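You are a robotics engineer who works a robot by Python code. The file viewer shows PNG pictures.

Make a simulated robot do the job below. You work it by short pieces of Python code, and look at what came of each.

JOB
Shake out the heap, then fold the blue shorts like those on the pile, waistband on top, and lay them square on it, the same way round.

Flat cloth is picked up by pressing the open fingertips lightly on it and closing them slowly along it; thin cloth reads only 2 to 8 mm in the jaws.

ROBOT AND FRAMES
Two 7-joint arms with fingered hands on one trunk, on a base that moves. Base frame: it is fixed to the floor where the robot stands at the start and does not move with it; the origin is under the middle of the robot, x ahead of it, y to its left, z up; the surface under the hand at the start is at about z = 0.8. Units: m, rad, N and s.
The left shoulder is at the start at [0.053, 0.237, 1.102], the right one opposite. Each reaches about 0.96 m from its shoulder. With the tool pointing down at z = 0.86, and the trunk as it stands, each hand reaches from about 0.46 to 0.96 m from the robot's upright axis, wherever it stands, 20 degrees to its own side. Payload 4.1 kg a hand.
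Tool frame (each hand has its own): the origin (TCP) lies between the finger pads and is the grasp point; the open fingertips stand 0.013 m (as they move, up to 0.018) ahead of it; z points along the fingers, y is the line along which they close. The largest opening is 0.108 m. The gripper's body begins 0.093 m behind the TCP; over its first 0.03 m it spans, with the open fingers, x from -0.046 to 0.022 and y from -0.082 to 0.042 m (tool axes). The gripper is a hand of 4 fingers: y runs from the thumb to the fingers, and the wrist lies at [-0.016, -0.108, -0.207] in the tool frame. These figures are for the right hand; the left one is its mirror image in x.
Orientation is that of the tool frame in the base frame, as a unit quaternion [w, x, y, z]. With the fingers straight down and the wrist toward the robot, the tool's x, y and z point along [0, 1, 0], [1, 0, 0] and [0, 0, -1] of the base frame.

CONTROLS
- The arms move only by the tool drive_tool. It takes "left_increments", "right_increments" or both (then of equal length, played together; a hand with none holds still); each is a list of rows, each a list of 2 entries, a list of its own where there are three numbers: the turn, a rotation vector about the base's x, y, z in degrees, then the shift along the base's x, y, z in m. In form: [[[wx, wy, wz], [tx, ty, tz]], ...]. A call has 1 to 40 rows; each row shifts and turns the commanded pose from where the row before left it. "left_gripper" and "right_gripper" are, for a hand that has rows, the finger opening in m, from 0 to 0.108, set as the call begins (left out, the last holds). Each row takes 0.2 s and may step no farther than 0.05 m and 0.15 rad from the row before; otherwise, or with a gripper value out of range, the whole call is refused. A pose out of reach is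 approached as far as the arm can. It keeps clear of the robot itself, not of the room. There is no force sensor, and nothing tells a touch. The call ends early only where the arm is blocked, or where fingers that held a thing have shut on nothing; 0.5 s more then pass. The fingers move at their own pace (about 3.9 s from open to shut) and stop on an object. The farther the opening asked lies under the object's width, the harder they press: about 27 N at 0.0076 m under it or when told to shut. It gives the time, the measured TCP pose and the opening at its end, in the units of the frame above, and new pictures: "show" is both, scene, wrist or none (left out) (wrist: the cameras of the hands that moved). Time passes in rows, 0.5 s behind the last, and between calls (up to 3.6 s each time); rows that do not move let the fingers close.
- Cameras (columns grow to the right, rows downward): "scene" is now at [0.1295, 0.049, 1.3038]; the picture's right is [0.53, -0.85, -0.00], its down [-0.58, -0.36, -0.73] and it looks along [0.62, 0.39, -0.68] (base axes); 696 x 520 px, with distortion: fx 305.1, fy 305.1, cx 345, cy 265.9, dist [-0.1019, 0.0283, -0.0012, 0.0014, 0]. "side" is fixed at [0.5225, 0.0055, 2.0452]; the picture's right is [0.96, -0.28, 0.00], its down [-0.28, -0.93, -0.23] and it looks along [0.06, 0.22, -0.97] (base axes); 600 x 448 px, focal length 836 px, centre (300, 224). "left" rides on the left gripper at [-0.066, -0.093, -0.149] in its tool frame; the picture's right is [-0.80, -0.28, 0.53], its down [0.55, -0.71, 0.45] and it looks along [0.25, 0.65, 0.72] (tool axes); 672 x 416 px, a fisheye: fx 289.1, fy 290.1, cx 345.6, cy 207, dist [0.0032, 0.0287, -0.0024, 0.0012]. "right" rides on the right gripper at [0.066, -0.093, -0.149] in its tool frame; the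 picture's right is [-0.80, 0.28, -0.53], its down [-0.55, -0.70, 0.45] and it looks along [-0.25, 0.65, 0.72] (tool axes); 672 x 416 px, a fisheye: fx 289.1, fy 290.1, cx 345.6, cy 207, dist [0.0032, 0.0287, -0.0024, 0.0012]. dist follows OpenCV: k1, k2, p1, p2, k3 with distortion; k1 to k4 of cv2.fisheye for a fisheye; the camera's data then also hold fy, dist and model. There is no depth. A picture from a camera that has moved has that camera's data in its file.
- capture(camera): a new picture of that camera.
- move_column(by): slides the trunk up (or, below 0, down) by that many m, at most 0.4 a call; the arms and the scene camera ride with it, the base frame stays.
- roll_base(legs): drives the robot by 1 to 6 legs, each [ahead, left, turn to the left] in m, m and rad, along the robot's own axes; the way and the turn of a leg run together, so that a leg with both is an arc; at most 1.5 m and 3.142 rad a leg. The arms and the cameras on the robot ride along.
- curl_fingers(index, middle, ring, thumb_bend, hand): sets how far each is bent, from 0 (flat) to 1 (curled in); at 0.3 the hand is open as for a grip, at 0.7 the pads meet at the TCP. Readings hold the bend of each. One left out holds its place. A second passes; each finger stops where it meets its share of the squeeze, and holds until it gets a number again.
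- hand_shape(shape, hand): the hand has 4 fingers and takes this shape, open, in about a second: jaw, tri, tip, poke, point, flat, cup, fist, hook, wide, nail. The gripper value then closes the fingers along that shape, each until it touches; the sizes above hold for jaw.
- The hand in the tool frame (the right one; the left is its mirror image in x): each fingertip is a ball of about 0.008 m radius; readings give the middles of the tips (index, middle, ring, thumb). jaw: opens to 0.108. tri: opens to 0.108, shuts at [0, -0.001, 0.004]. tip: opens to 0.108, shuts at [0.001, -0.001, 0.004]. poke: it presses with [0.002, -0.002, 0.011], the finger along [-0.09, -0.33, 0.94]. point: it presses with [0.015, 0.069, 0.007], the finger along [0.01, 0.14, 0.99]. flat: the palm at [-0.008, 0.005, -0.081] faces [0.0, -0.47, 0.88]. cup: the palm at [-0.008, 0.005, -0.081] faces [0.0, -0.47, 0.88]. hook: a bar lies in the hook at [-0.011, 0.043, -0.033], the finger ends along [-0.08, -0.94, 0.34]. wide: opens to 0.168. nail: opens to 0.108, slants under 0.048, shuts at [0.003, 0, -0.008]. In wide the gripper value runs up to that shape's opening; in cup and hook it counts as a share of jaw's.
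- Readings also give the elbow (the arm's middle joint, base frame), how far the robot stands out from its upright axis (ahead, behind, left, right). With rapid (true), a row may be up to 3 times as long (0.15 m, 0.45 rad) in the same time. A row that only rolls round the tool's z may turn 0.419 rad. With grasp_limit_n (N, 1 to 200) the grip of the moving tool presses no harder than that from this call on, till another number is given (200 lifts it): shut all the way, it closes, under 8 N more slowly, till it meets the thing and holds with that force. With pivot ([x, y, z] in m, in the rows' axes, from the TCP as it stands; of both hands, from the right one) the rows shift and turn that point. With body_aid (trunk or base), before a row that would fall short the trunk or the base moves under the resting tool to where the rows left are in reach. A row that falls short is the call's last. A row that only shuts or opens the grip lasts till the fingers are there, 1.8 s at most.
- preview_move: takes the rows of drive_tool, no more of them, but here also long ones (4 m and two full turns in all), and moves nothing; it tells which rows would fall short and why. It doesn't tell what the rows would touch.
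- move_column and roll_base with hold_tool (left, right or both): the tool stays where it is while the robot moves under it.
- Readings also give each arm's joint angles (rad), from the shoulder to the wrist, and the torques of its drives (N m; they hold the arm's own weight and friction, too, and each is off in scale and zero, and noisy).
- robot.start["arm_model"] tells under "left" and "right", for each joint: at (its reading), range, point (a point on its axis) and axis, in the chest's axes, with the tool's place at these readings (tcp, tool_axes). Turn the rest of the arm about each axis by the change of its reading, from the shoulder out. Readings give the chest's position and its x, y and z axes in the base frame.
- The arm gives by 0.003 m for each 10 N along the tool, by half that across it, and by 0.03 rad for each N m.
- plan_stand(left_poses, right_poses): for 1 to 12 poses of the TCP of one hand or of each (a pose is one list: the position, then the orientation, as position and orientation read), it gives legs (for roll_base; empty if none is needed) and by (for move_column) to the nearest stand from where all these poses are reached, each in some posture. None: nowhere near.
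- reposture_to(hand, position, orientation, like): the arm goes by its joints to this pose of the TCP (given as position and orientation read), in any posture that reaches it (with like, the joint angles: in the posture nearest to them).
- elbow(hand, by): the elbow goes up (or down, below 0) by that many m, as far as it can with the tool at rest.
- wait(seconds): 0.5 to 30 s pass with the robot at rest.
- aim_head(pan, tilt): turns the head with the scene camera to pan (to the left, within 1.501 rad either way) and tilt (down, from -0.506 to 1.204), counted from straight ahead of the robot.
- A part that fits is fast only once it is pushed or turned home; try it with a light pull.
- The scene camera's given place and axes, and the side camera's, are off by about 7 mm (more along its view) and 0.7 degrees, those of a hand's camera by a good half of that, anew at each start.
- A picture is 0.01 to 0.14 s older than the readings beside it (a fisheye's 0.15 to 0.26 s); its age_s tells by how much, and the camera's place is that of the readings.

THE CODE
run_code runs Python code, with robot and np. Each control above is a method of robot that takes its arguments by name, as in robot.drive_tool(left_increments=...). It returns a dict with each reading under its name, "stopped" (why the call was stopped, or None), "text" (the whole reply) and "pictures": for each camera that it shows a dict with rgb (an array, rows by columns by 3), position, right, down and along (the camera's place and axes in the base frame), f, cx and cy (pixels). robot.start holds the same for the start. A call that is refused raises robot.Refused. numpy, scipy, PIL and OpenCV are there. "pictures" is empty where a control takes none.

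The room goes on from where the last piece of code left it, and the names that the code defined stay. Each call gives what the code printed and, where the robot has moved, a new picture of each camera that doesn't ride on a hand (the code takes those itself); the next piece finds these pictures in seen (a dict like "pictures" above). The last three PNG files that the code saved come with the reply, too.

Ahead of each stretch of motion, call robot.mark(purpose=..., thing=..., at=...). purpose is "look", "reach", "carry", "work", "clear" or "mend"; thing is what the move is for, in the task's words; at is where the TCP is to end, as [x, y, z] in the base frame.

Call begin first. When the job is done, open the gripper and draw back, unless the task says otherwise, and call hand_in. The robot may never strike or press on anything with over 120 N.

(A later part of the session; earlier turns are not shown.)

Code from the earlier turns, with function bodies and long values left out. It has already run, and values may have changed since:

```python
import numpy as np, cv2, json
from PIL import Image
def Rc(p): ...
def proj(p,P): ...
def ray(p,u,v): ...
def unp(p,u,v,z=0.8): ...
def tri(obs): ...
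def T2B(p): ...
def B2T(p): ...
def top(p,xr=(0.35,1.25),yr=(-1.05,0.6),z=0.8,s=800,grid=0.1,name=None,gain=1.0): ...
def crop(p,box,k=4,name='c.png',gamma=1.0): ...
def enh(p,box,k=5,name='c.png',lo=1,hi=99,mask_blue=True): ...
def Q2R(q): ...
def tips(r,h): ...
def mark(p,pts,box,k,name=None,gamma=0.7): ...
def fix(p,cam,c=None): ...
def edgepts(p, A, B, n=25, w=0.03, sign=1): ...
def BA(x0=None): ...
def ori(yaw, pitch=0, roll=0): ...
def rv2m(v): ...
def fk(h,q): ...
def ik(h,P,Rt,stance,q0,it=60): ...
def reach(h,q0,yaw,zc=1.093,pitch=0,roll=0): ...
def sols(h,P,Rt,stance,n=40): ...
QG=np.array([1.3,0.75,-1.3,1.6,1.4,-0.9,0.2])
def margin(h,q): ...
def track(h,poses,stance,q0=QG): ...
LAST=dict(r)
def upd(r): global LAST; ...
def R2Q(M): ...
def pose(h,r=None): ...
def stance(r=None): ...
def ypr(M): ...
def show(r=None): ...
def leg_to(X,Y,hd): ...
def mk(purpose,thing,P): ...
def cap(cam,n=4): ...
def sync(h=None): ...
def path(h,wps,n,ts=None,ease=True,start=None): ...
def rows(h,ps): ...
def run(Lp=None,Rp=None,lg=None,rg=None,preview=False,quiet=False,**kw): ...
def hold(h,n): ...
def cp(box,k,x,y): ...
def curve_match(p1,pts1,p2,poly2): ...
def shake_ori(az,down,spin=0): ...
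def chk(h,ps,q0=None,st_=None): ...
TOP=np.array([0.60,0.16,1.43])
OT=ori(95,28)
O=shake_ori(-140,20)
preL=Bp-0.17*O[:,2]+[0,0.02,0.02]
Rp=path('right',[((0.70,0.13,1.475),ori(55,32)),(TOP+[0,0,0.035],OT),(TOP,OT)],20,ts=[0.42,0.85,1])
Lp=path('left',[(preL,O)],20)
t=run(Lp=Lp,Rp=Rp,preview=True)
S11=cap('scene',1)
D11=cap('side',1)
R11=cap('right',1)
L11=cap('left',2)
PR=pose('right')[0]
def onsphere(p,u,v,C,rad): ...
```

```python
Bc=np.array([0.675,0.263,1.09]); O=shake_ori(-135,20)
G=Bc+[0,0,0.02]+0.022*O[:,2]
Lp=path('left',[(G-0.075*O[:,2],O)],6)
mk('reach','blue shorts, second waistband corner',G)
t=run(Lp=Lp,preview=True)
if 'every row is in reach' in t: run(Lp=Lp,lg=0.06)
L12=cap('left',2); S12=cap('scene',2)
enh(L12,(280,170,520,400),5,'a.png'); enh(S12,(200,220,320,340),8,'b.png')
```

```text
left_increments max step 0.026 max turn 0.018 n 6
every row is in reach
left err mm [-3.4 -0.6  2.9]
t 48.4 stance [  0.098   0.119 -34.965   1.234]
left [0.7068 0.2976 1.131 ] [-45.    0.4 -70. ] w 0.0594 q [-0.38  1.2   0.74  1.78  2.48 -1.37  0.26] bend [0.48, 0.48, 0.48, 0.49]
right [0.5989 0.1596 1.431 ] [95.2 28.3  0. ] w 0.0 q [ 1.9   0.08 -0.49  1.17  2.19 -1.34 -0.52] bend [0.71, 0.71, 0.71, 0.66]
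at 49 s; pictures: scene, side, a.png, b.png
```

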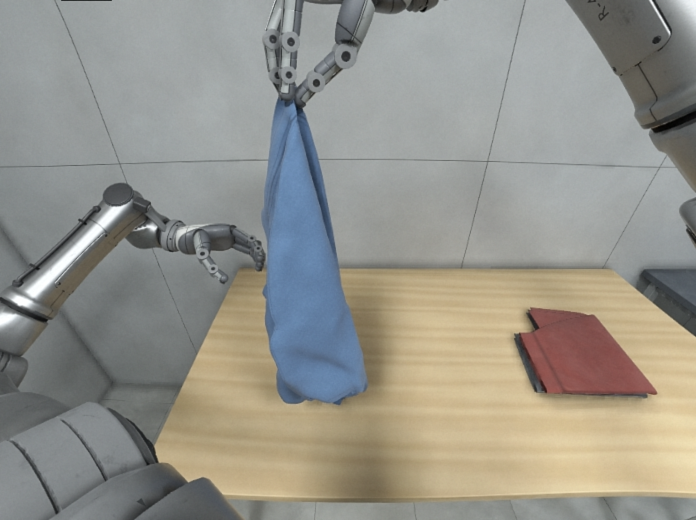

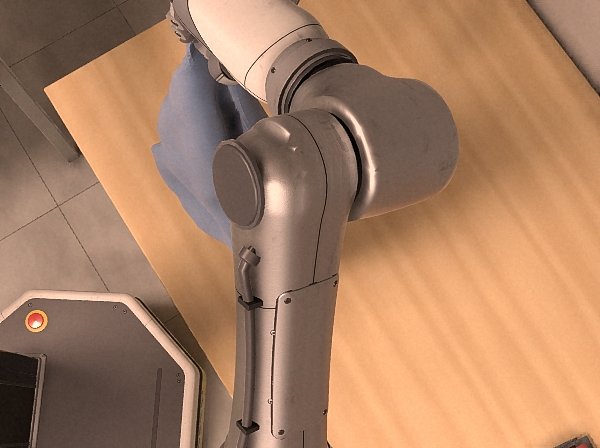

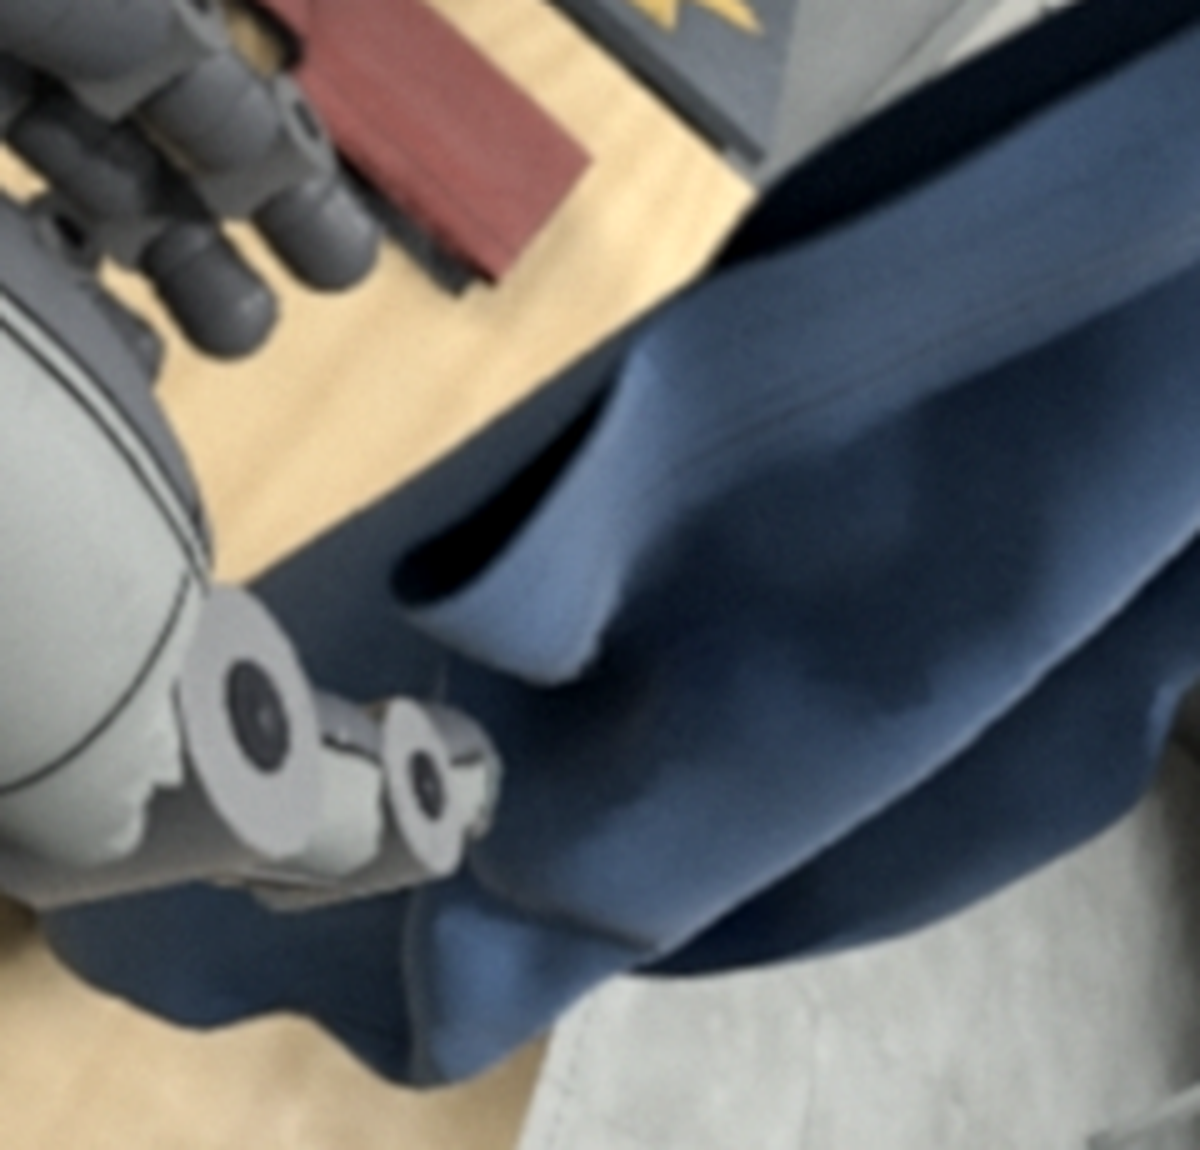

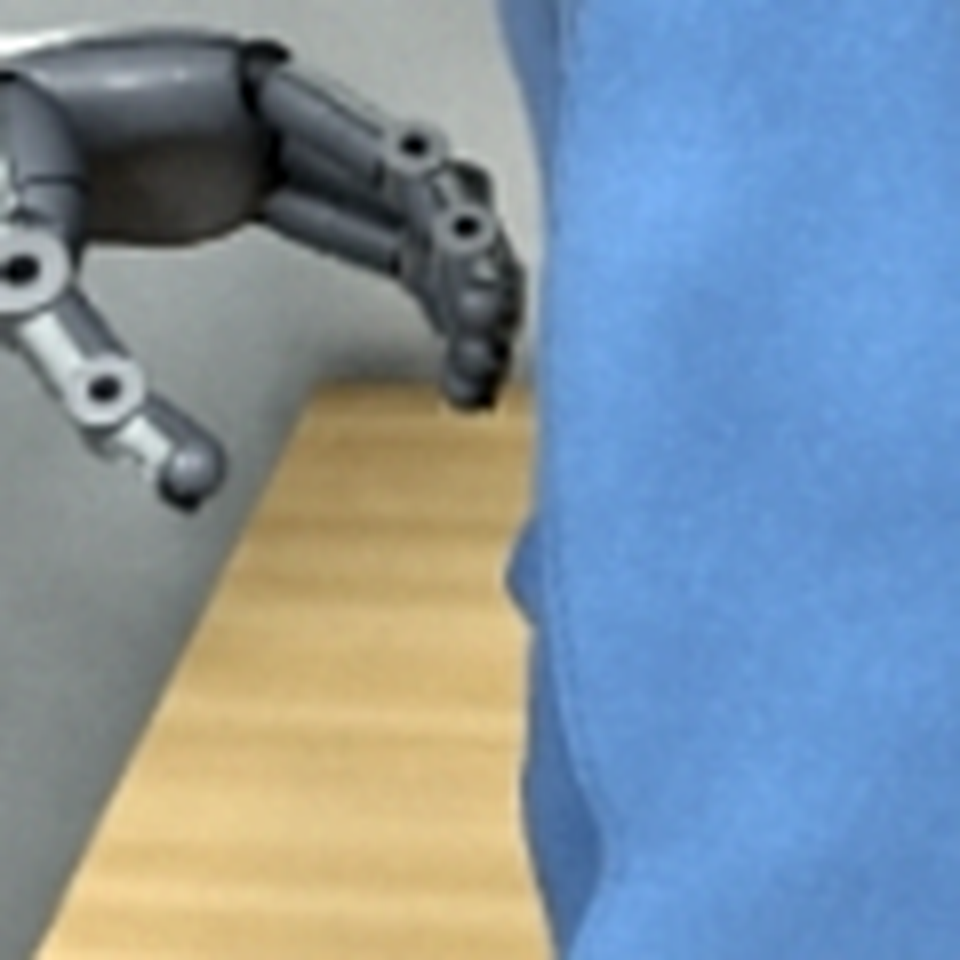

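```python
b1=(390,250); b2=(280,170)
pts={'loop bottom':((290,615),(395,585)),'loop low':((330,668),(420,610)),'kink':((575,345),(633,350)),'cross':((640,262),(712,268)),'seam bulge':((400,685),(555,683))}
for k,(a,b) in pts.items():
    X,e=tri([(L11,*cp(b1,8,*a)),(L12,*cp(b2,5,*b))]); print(k,B2T(X).round(3),e,proj(S12,X).round(1),'dist',np.linalg.norm(B2T(X)-PR).round(3))
for b in((405,605),(555,683)):
    X,e=tri([(L12,*cp(b2,5,*b)),(S12,*cp((200,220),8,507,580))]); print('with scene',B2T(X).round(3),e)
print(B2T(tips(LAST,'left')).round(3), proj(S12,tips(LAST,'left')).round(1), cp((200,220),8,190,470), cp((200,220),8,507,580))
```

```text
loop bottom [0.684 0.26  1.093] [0.0011, 0.0011] [260.7 290.6] dist 0.363
loop low [0.68  0.271 1.1  ] [0.0023, 0.0023] [254.3 289.2] dist 0.359
kink [0.683 0.245 1.146] [0.0011, 0.0011] [264.5 267.9] dist 0.309
cross [0.682 0.237 1.16 ] [0.003, 0.003] [267.6 261.6] dist 0.294
seam bulge [0.643 0.234 1.077] [0.0028, 0.0028] [271.2 312.4] dist 0.365
with scene [0.681 0.257 1.091] [0.0014, 0.0014]
with scene [0.658 0.254 1.104] [0.008, 0.008]
[[0.729 0.268 1.137]
 [0.732 0.271 1.121]
 [0.741 0.276 1.105]
 [0.679 0.324 1.125]] [[258.8 257.8]
 [259.  264. ]
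 [258.9 267.9]
 [223.3 278.4]] (223.25, 278.25) (262.875, 292.0)
at 49 s; pictures: none, as the robot has not moved
```

```python
O=shake_ori(-140,20); G=np.array([0.6645,0.241,1.104])+0.003*O[:,1]
mk('reach','blue shorts, second waistband corner',G)
Lp=path('left',[(G-0.03*O[:,2],O),(G,O)],6)
run(Lp=Lp,lg=0.05)
L13=cap('left',1); S13=cap('scene',1)
Image.fromarray(np.hstack([enh(L13,(280,150,500,370),4,None),enh(S13,(200,220,310,330),8,None)])).save('a.png')
```

```text
left err mm [-2.6 -0.   2.4]
t 50.9 stance [  0.098   0.119 -34.965   1.234]
left [0.6638 0.2387 1.1064] [-50.1   0.3 -69.8] w 0.051 q [-0.37  1.18  0.64  1.96  2.45 -1.26  0.27] bend [0.52, 0.52, 0.51, 0.49]
right [0.5989 0.1595 1.431 ] [95.2 28.3 -0.1] w 0.0 q [ 1.9   0.08 -0.49  1.17  2.19 -1.34 -0.52] bend [0.71, 0.71, 0.71, 0.66]
at 51 s; pictures: scene, side, a.png
```

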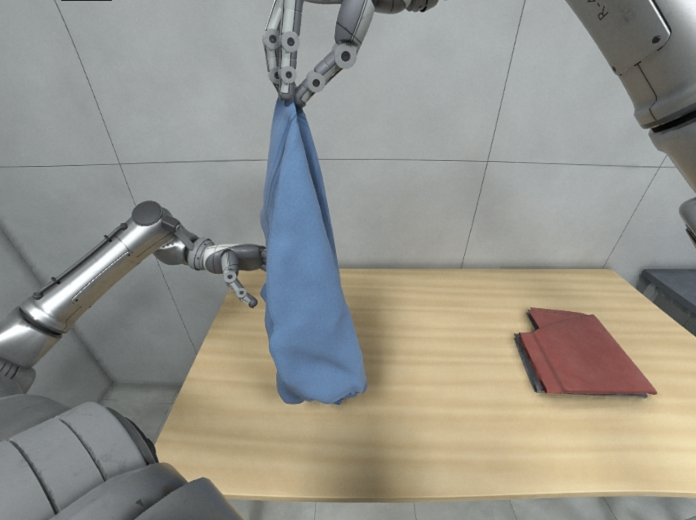

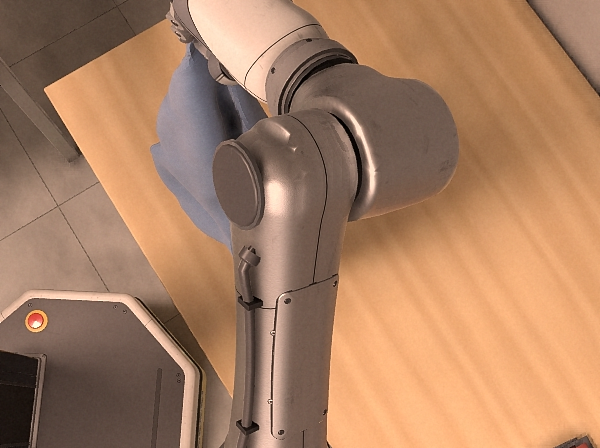

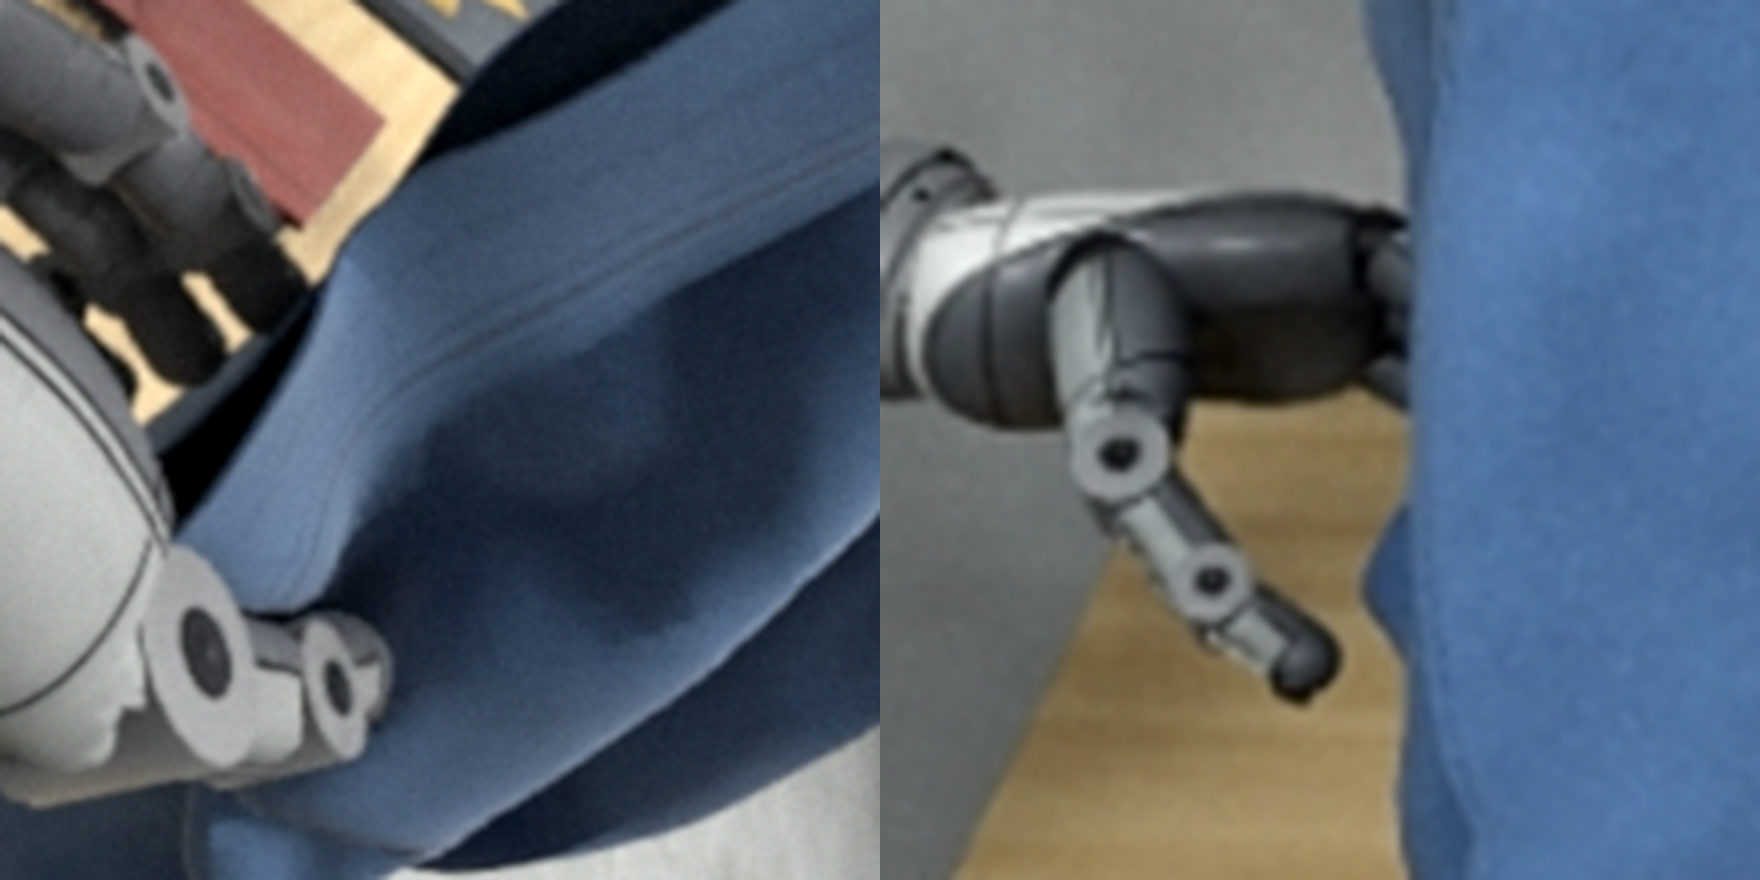

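```python
run(Lp=hold('left',9),lg=0.0); print(LAST['left_fingertips'])
L14=cap('left',1); enh(L14,(280,150,500,370),4,'a.png')
XC=0.75; HW=0.172; YS=0.30; ZS=1.38
def both(wl,wr,n,ts=None,ease=True,sl=None,sr=None): return path('left',wl,n,ts,ease,sl),path('right',wr,n,ts,ease,sr)
OLs=ori(-80,25,-10); ORs=ori(88,28)
Lp1,Rp1=both([((0.80,0.29,1.2),shake_ori(-150,50)),((XC+HW,YS,ZS),OLs)],[((0.59,0.21,1.42),ori(92,28)),((XC-HW,YS,ZS),ORs)],16,ts=[0.5,1])
print([round(np.linalg.norm(a[0]-b[0]),3) for a,b in zip(Lp1,Rp1)])
Lp2,Rp2=both([((XC+HW,-0.2,0.83),ori(-80,10))],[((XC-HW,-0.2,0.83),ori(88,-10))],22,sl=Lp1[-1],sr=Rp1[-1])
t=run(Lp=Lp1+Lp2,Rp=Rp1+Rp2,preview=True)
```

```text
left err mm [-2.4  0.1  2.6]
t 55.8 stance [  0.098   0.119 -34.965   1.234]
left [0.6641 0.2388 1.1066] [-50.    0.3 -69.7] w 0.0 q [-0.37  1.18  0.64  1.96  2.45 -1.26  0.27] bend [0.7, 0.71, 0.72, 0.7]
right [0.599  0.1596 1.4308] [95.2 28.3 -0.1] w 0.0 q [ 1.9   0.08 -0.49  1.17  2.19 -1.34 -0.52] bend [0.71, 0.71, 0.71, 0.66]
[[-0.008, 0.0027, 0.0039], [0.0095, 0.0013, 0.0033], [0.0269, 0.0, 0.0009], [-0.0011, -0.0099, 0.0038]]
[np.float64(0.341), np.float64(0.339), np.float64(0.336), np.float64(0.332), np.float64(0.328), np.float64(0.323), np.float64(0.318), np.float64(0.314), np.float64(0.311), np.float64(0.309), np.float64(0.309), np.float64(0.312), np.float64(0.318), np.float64(0.326), np.float64(0.335), np.float64(0.344)]
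left_increments max step 0.043 max turn 0.113 n 38
right_increments max step 0.043 max turn 0.039 n 38
every row is in reach
at 56 s; pictures: scene, side, a.png
```

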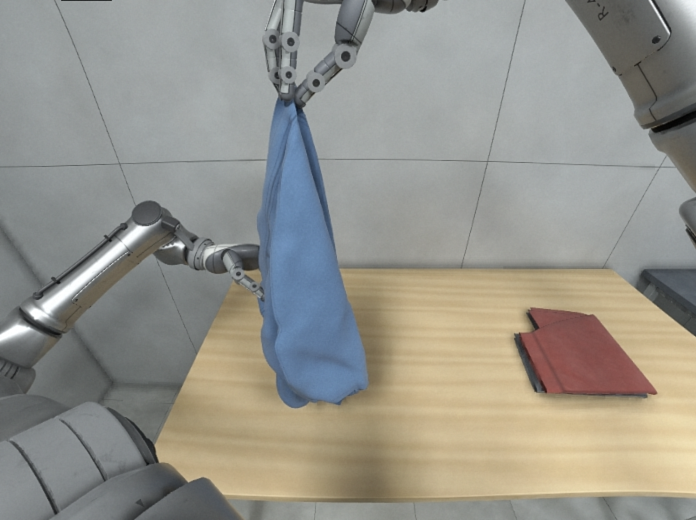

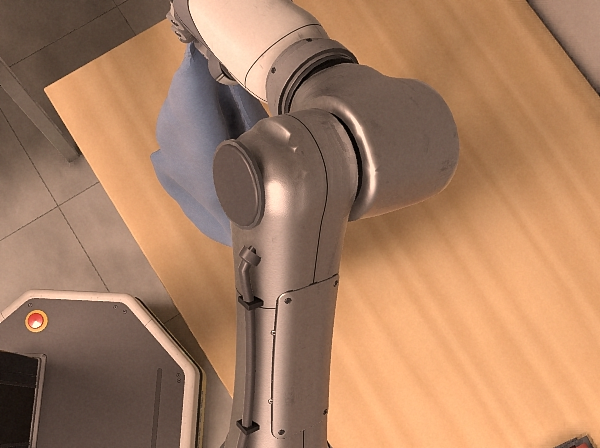

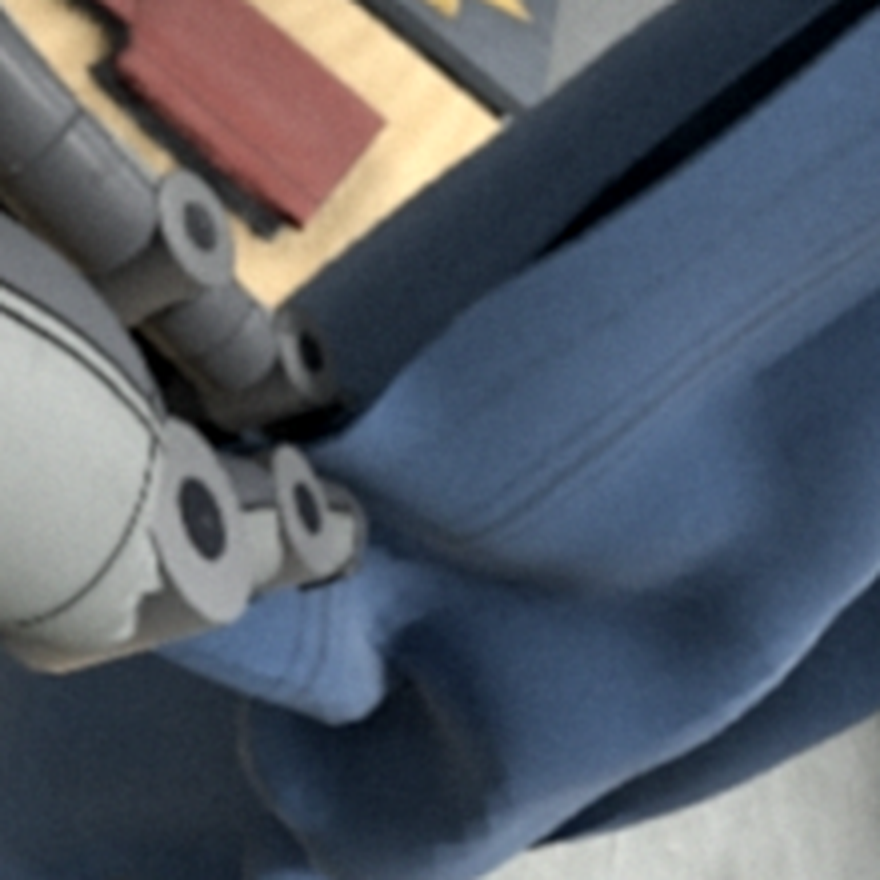

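```python
mk('work','blue shorts: spread the waistband between the hands',(XC+HW,YS,ZS))
run(Lp=Lp1,Rp=Rp1)
L15=cap('left',1); R15=cap('right',1)
Image.fromarray(np.vstack([L15['rgb'],R15['rgb']])).resize((1344,1664),Image.LANCZOS).save('a.png')
```

```text
left err mm [-1.4  1.1  3.6]
right err mm [ 0.4 -0.4  2. ]
t 60.0 stance [  0.098   0.119 -34.965   1.234]
left [0.9206 0.3011 1.3836] [-80.4  25.3  -9.9] w 0.0 q [ 1.41  1.37 -0.05  0.66  1.81 -2.   -0.69] bend [0.7, 0.71, 0.72, 0.7]
right [0.5784 0.2996 1.382 ] [88.3 28.1 -0. ] w 0.0 q [ 2.08  0.06 -0.85  1.32  2.28 -0.84 -0.4 ] bend [0.71, 0.71, 0.71, 0.66]
at 60 s; pictures: scene, side, a.png
```

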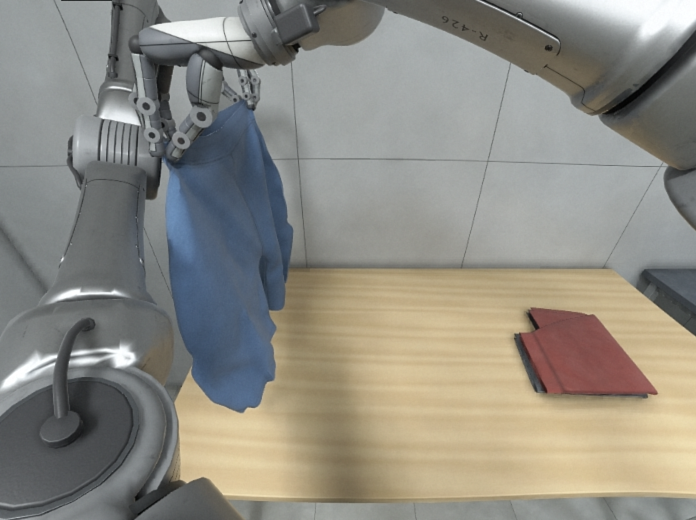

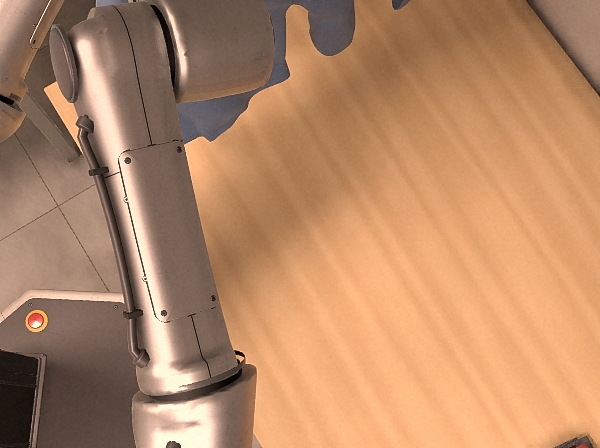

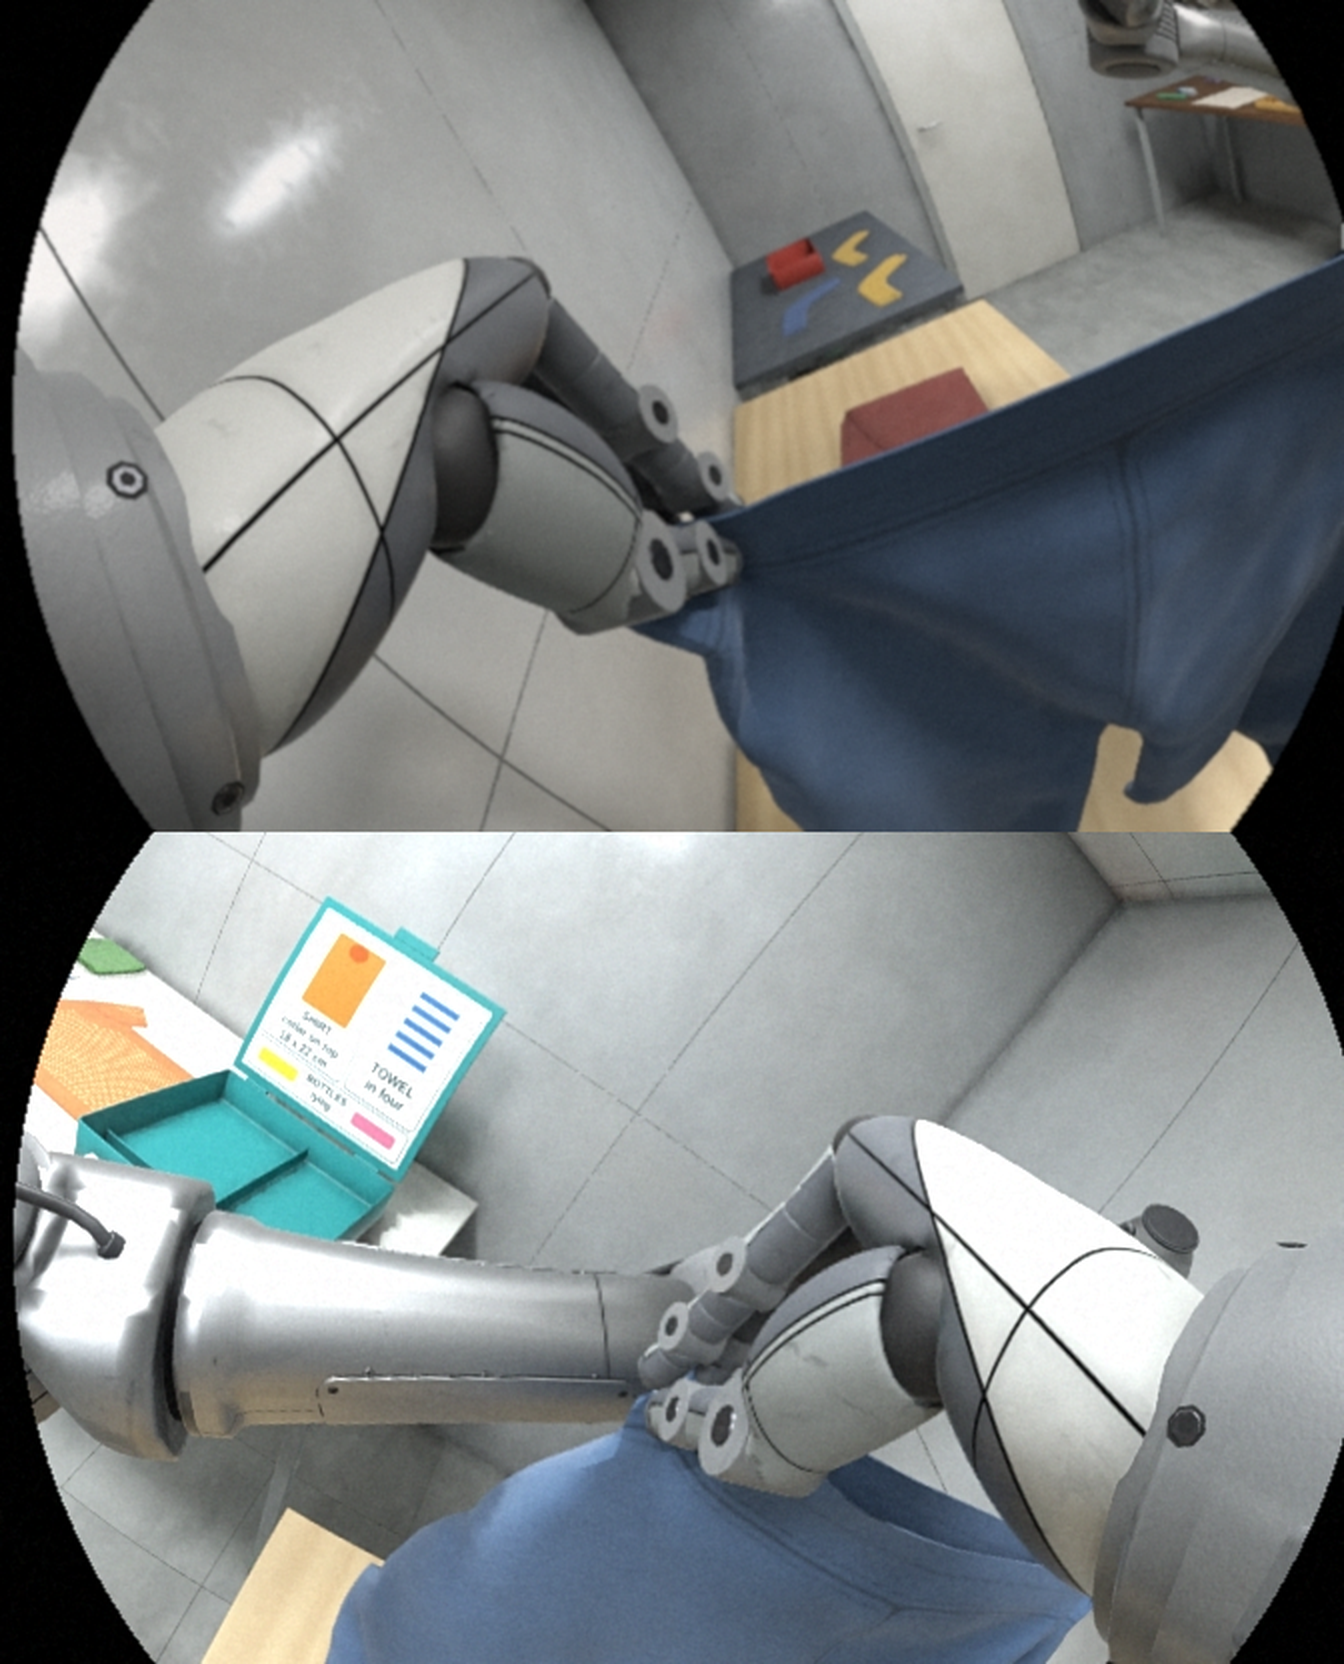

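```python
OLs=ori(-75,36,-10); ORs=ori(88,32); HW=0.174
def pair(y,z,ol=None,orr=None,hw=None,xc=None):
    hw=hw or HW; xc=xc or XC
    return (np.array([xc+hw,y,z]),OLs if ol is None else ol),(np.array([xc-hw,y,z]),ORs if orr is None else orr)
seq=[(0.27,1.40),(0.23,1.43),(0.20,1.45),(0.20,1.45),(0.26,1.36),(0.26,1.36),(0.19,1.46),(0.19,1.46),(0.26,1.36),(0.26,1.36),(0.19,1.46),(0.19,1.46),(0.26,1.36),(0.26,1.36),(0.24,1.38),(0.23,1.39)]
Lp=[pair(*s)[0] for s in seq]; Rp=[pair(*s)[1] for s in seq]
Lp[0]=(Lp[0][0],ori(-78,30,-10)); Rp[0]=(Rp[0][0],ori(88,30))
t=run(Lp=Lp,Rp=Rp,preview=True)
mk('work','blue shorts: shake out',Lp[-1][0])
if 'every row is in reach' in t: run(Lp=Lp,Rp=Rp,rapid=True)
```

```text
left_increments max step 0.122 max turn 0.117 n 16
right_increments max step 0.122 max turn 0.035 n 16
every row is in reach
left err mm [-1.3  2.4  3.4]
right err mm [1.3 2.2 0.5]
t 68.3 stance [  0.098   0.119 -34.965   1.233]
left [0.9227 0.2324 1.3934] [-75.   36.1  -9.9] w 0.0 q [ 1.05  1.44 -0.    1.07  2.13 -1.55 -0.52] bend [0.7, 0.71, 0.72, 0.7]
right [0.5773 0.2322 1.3905] [88.  32.1 -0.3] w 0.0 q [ 1.96  0.21 -0.84  1.47  2.32 -0.82 -0.43] bend [0.71, 0.71, 0.71, 0.66]
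at 68 s; pictures: scene, side
```

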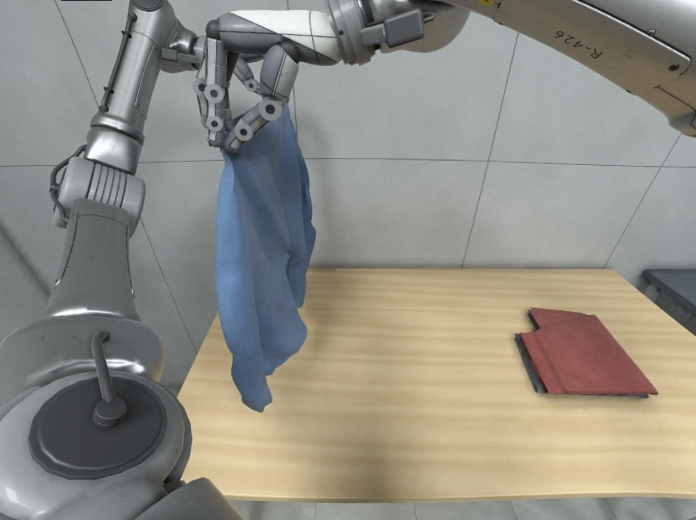

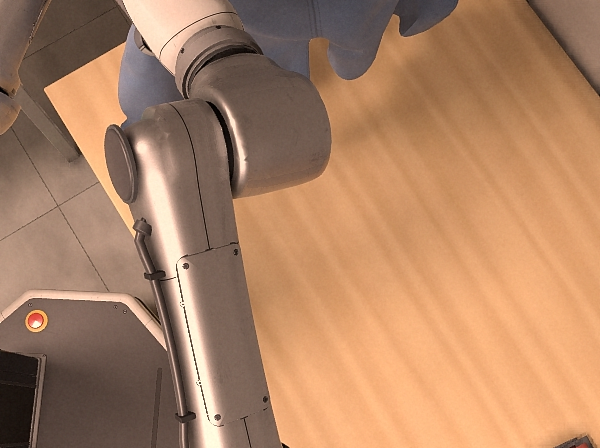

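```python
L16=cap('left',1); R16=cap('right',1); S16=cap('scene',1); D16=cap('side',1)
def vert(p,y,xr=(0.4,1.1),zr=(0.8,1.45),s=800,gain=1.3):
    H=int((zr[1]-zr[0])*s); W=int((xr[1]-xr[0])*s)
    ZZ,XX=np.meshgrid(zr[1]-(np.arange(H)+.5)/s,xr[0]+(np.arange(W)+.5)/s,indexing='ij')
    uv=proj(p,T2B(np.stack([XX,np.full_like(XX,y),ZZ],-1))).astype(np.float32)
    im=np.clip(cv2.remap(p['rgb'],uv[...,0],uv[...,1],cv2.INTER_CUBIC)*gain,0,255).astype(np.uint8)
    for z in np.arange(0.8,1.45,0.1): r=int((zr[1]-z)*s); cv2.line(im,(0,r),(W,r),(255,255,255),1); cv2.putText(im,'%.1f'%z,(2,r-2),0,0.45,(255,0,0),1)
    for x in np.arange(0.5,1.1,0.1): c=int((x-xr[0])*s); cv2.line(im,(c,0),(c,H),(255,255,255),1); cv2.putText(im,'%.1f'%x,(c+2,12),0,0.45,(255,0,0),1)
    return im
Image.fromarray(np.vstack([np.hstack([vert(p,0.232) for p in(L16,R16)]),np.hstack([vert(p,0.232) for p in(S16,D16)])])).save('a.png')
Image.fromarray(np.vstack([L16['rgb'],R16['rgb']])).resize((1008,1248),Image.LANCZOS).save('b.png')
enh(S16,(190,90,350,430),4,'c.png')
```

```text
at 73 s; pictures: a.png, b.png, c.png
```

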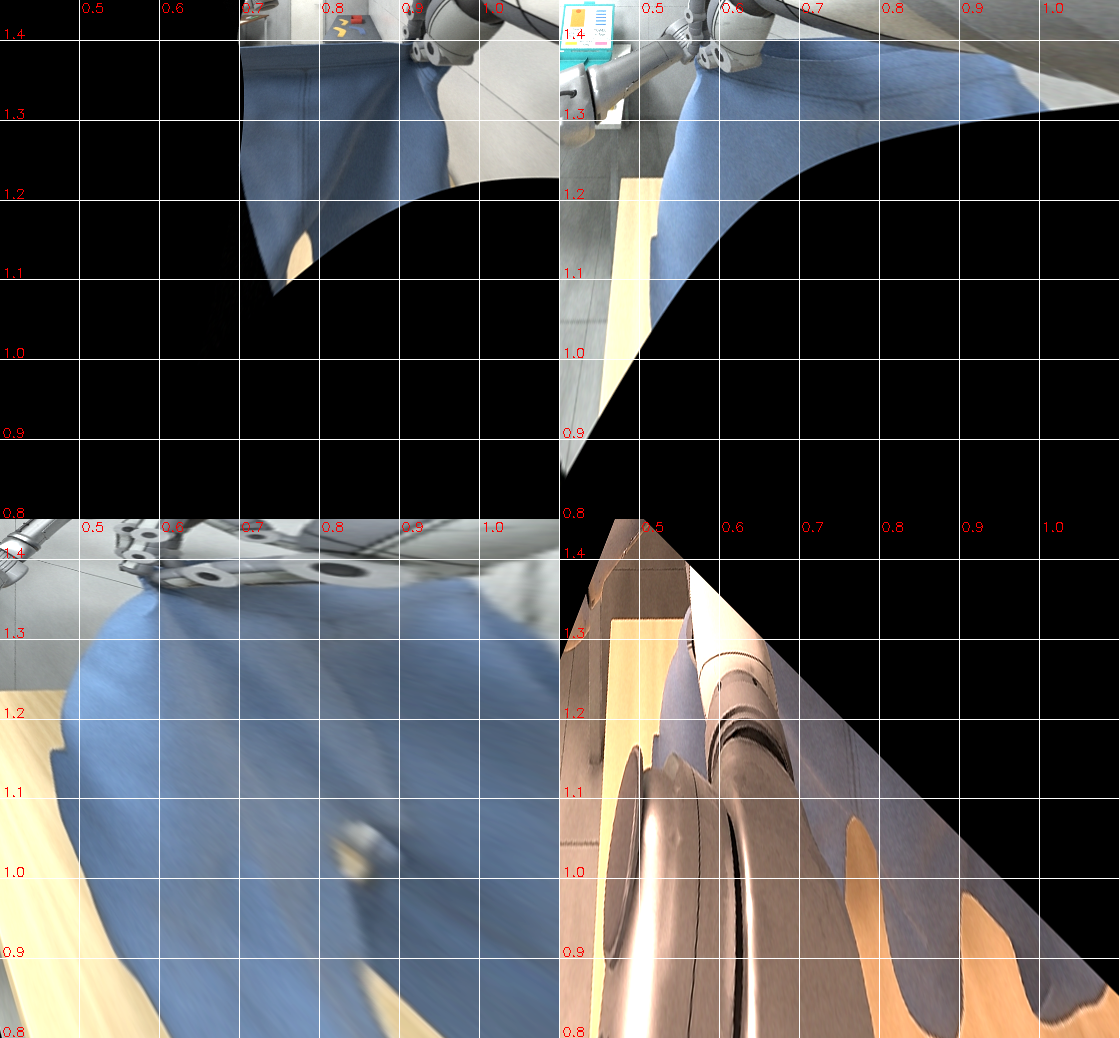

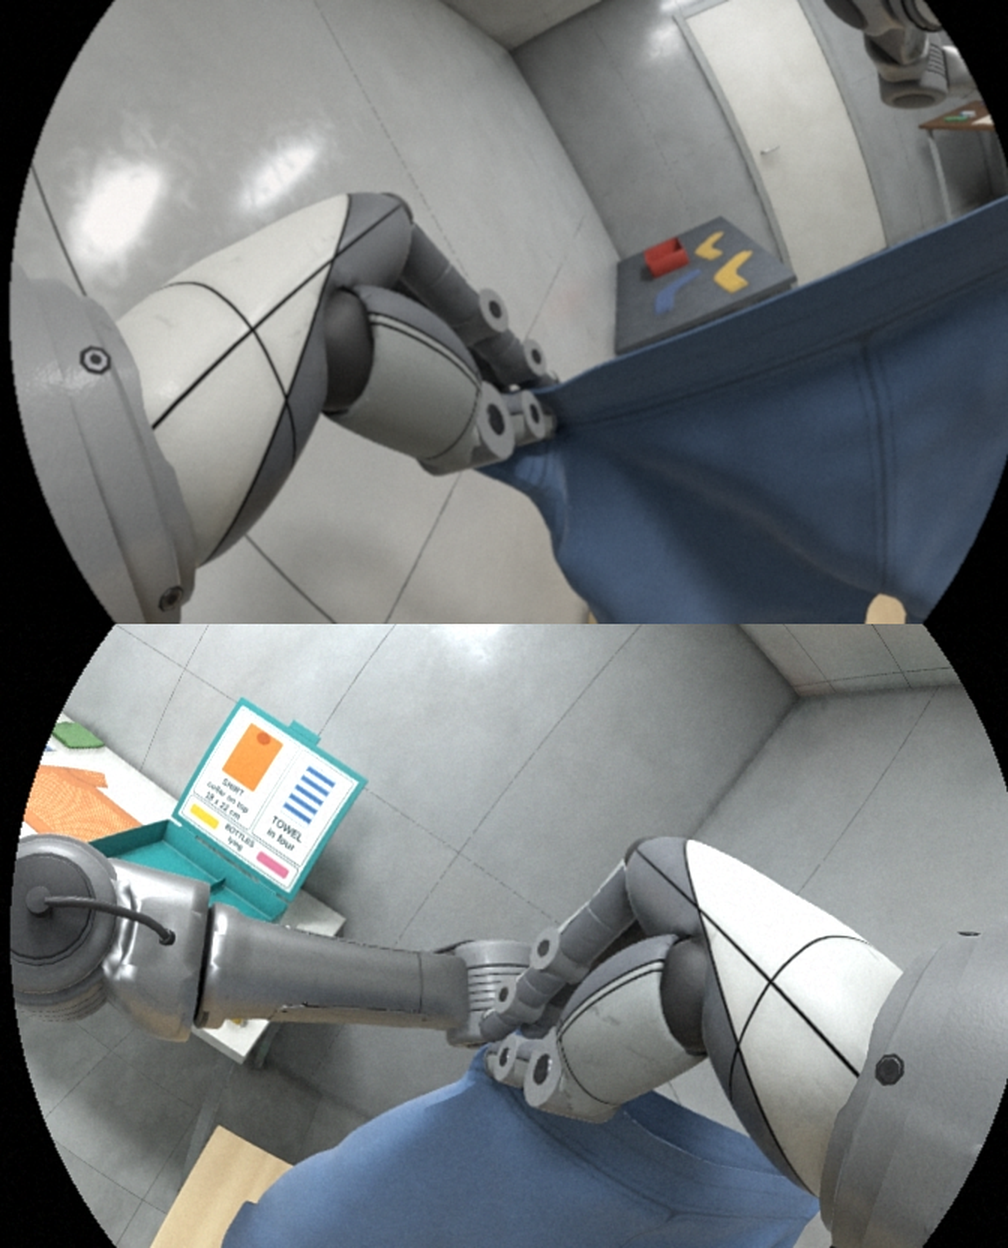

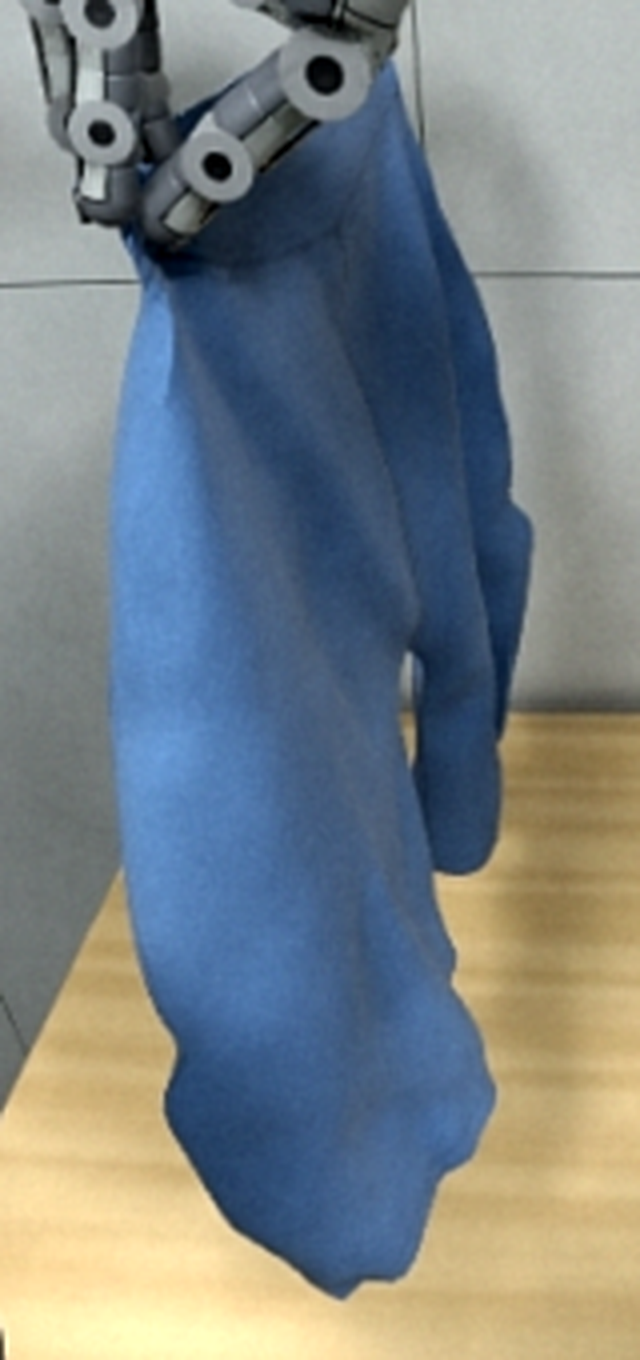

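```python
XC=0.745; YE=-0.21
def lay(YE,olE,orE,n=30):
    W=[(0.345,1.35,OLs,ORs),(0.30,1.27,ori(-75,33,-8),ori(88,32)),(0.17,1.11,ori(-76,22,-3),ori(88,32)),(0.0,0.95,ori(-76,12,0),ori(88,32)),(YE+0.07,0.86,olE,orE),(YE,0.83,olE,orE)]
    ts=[0.2,0.33,0.54,0.75,0.9,1]
    return both([pair(y,z,a,b)[0] for y,z,a,b in W],[pair(y,z,a,b)[1] for y,z,a,b in W],n,ts=ts,ease=False)
for olE in(ori(-75,0,5),ori(-70,-10,15)):
    Lp,Rp=lay(YE,olE,ori(88,30),26); t=run(Lp=Lp,Rp=Rp,preview=True)
    chk('left',Lp[-3:],QG); chk('right',Rp)
```

```text
left_increments max step 0.045 max turn 0.059 n 26
right_increments max step 0.045 max turn 0.009 n 26
right hand would fall short: row 4, 5 (row 4: the arm would meet the robot's body; short by 0.018 m and 0.0 rad; another posture of the arm reaches the last pose; with body_aid the robot looks for a place from which the rows are in reach)
left err 0.000 margin 0.65 q_end [ 1.19  0.48 -1.22  0.68  1.56 -0.69 -0.41] elbow [0.64 0.12 1.13] wrist [ 0.89 -0.1   1.04]
right err 0.000 margin 0.38 q_end [ 1.02  0.45 -1.04  1.04  2.3  -1.39 -1.65] elbow [ 0.26 -0.39  1.08] wrist [ 0.58 -0.41  0.96]
left_increments max step 0.045 max turn 0.122 n 26
right_increments max step 0.045 max turn 0.009 n 26
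right hand would fall short: row 4, 5 (row 4: the arm would meet the robot's body; short by 0.018 m and 0.0 rad; another posture of the arm reaches the last pose; with body_aid the robot looks for a place from which the rows are in reach)
left err 0.000 margin 0.64 q_end [ 1.25  0.41 -1.43  0.67  1.33 -0.75 -0.1 ] elbow [0.63 0.09 1.14] wrist [ 0.86 -0.15  1.05]
right err 0.000 margin 0.38 q_end [ 1.02  0.45 -1.04  1.04  2.3  -1.39 -1.65] elbow [ 0.26 -0.39  1.08] wrist [ 0.58 -0.41  0.96]
at 75 s; pictures: scene, side
```

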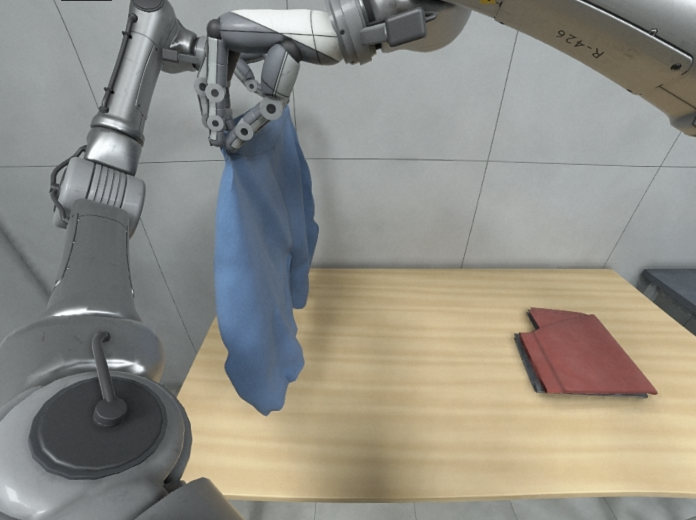

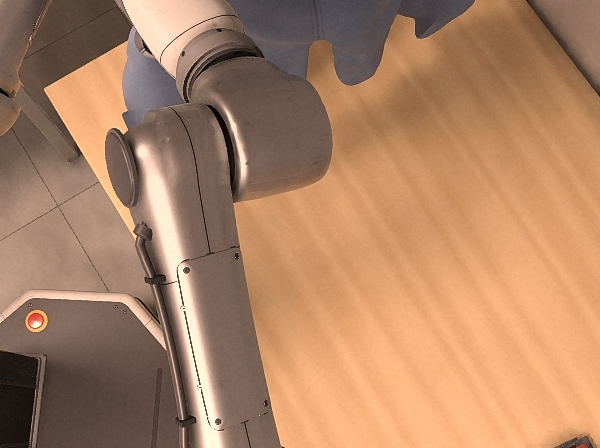

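```python
XC=0.74; YE=-0.21
def lay(YE,olE,orE,n=30):
    W=[(0.305,1.35,OLs,ORs),(0.27,1.275,ori(-75,33,-8),ori(88,31)),(0.15,1.11,ori(-76,22,-2),ori(88,29)),(0.0,0.955,ori(-76,10,4),ori(88,26)),(YE+0.07,0.862,olE,orE),(YE,0.83,olE,orE)]
    ts=[0.17,0.30,0.52,0.73,0.89,1]
    return both([pair(y,z,a,b)[0] for y,z,a,b in W],[pair(y,z,a,b)[1] for y,z,a,b in W],n,ts=ts,ease=False)
Lp,Rp=lay(YE,ori(-75,-8,10),ori(88,24),24); t=run(Lp=Lp,Rp=Rp,preview=True)
mk('work','blue shorts: lay them out flat',Lp[-1][0])
if 'every row is in reach' in t: run(Lp=Lp,Rp=Rp)
D17=cap('side',2); S17=cap('scene',2)
a=top(D17,xr=(0.4,1.15),yr=(-0.4,0.5),z=0.808,s=900,gain=1.3); b=top(S17,xr=(0.4,1.15),yr=(-0.4,0.5),z=0.808,s=900,gain=1.2)
Image.fromarray(np.hstack([a,b])).save('a.png')
```

```text
left_increments max step 0.046 max turn 0.086 n 24
right_increments max step 0.046 max turn 0.01 n 24
every row is in reach
left err mm [-3.5 -2.5  2.1]
right err mm [-0.9 -1.4  2.6]
t 80.7 stance [  0.098   0.119 -34.965   1.234]
left [ 0.9105 -0.2125  0.8321] [-75.3  -8.3   9.9] w 0.0 q [ 1.12  0.39 -0.9   0.73  1.06 -0.93 -0.3 ] bend [0.7, 0.71, 0.72, 0.7]
right [ 0.5651 -0.2114  0.8326] [88.5 24.6 -0.6] w 0.0 q [ 1.04  0.54 -1.12  1.23  2.27 -1.27 -1.57] bend [0.71, 0.71, 0.71, 0.66]
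at 81 s; pictures: scene, side, a.png
```

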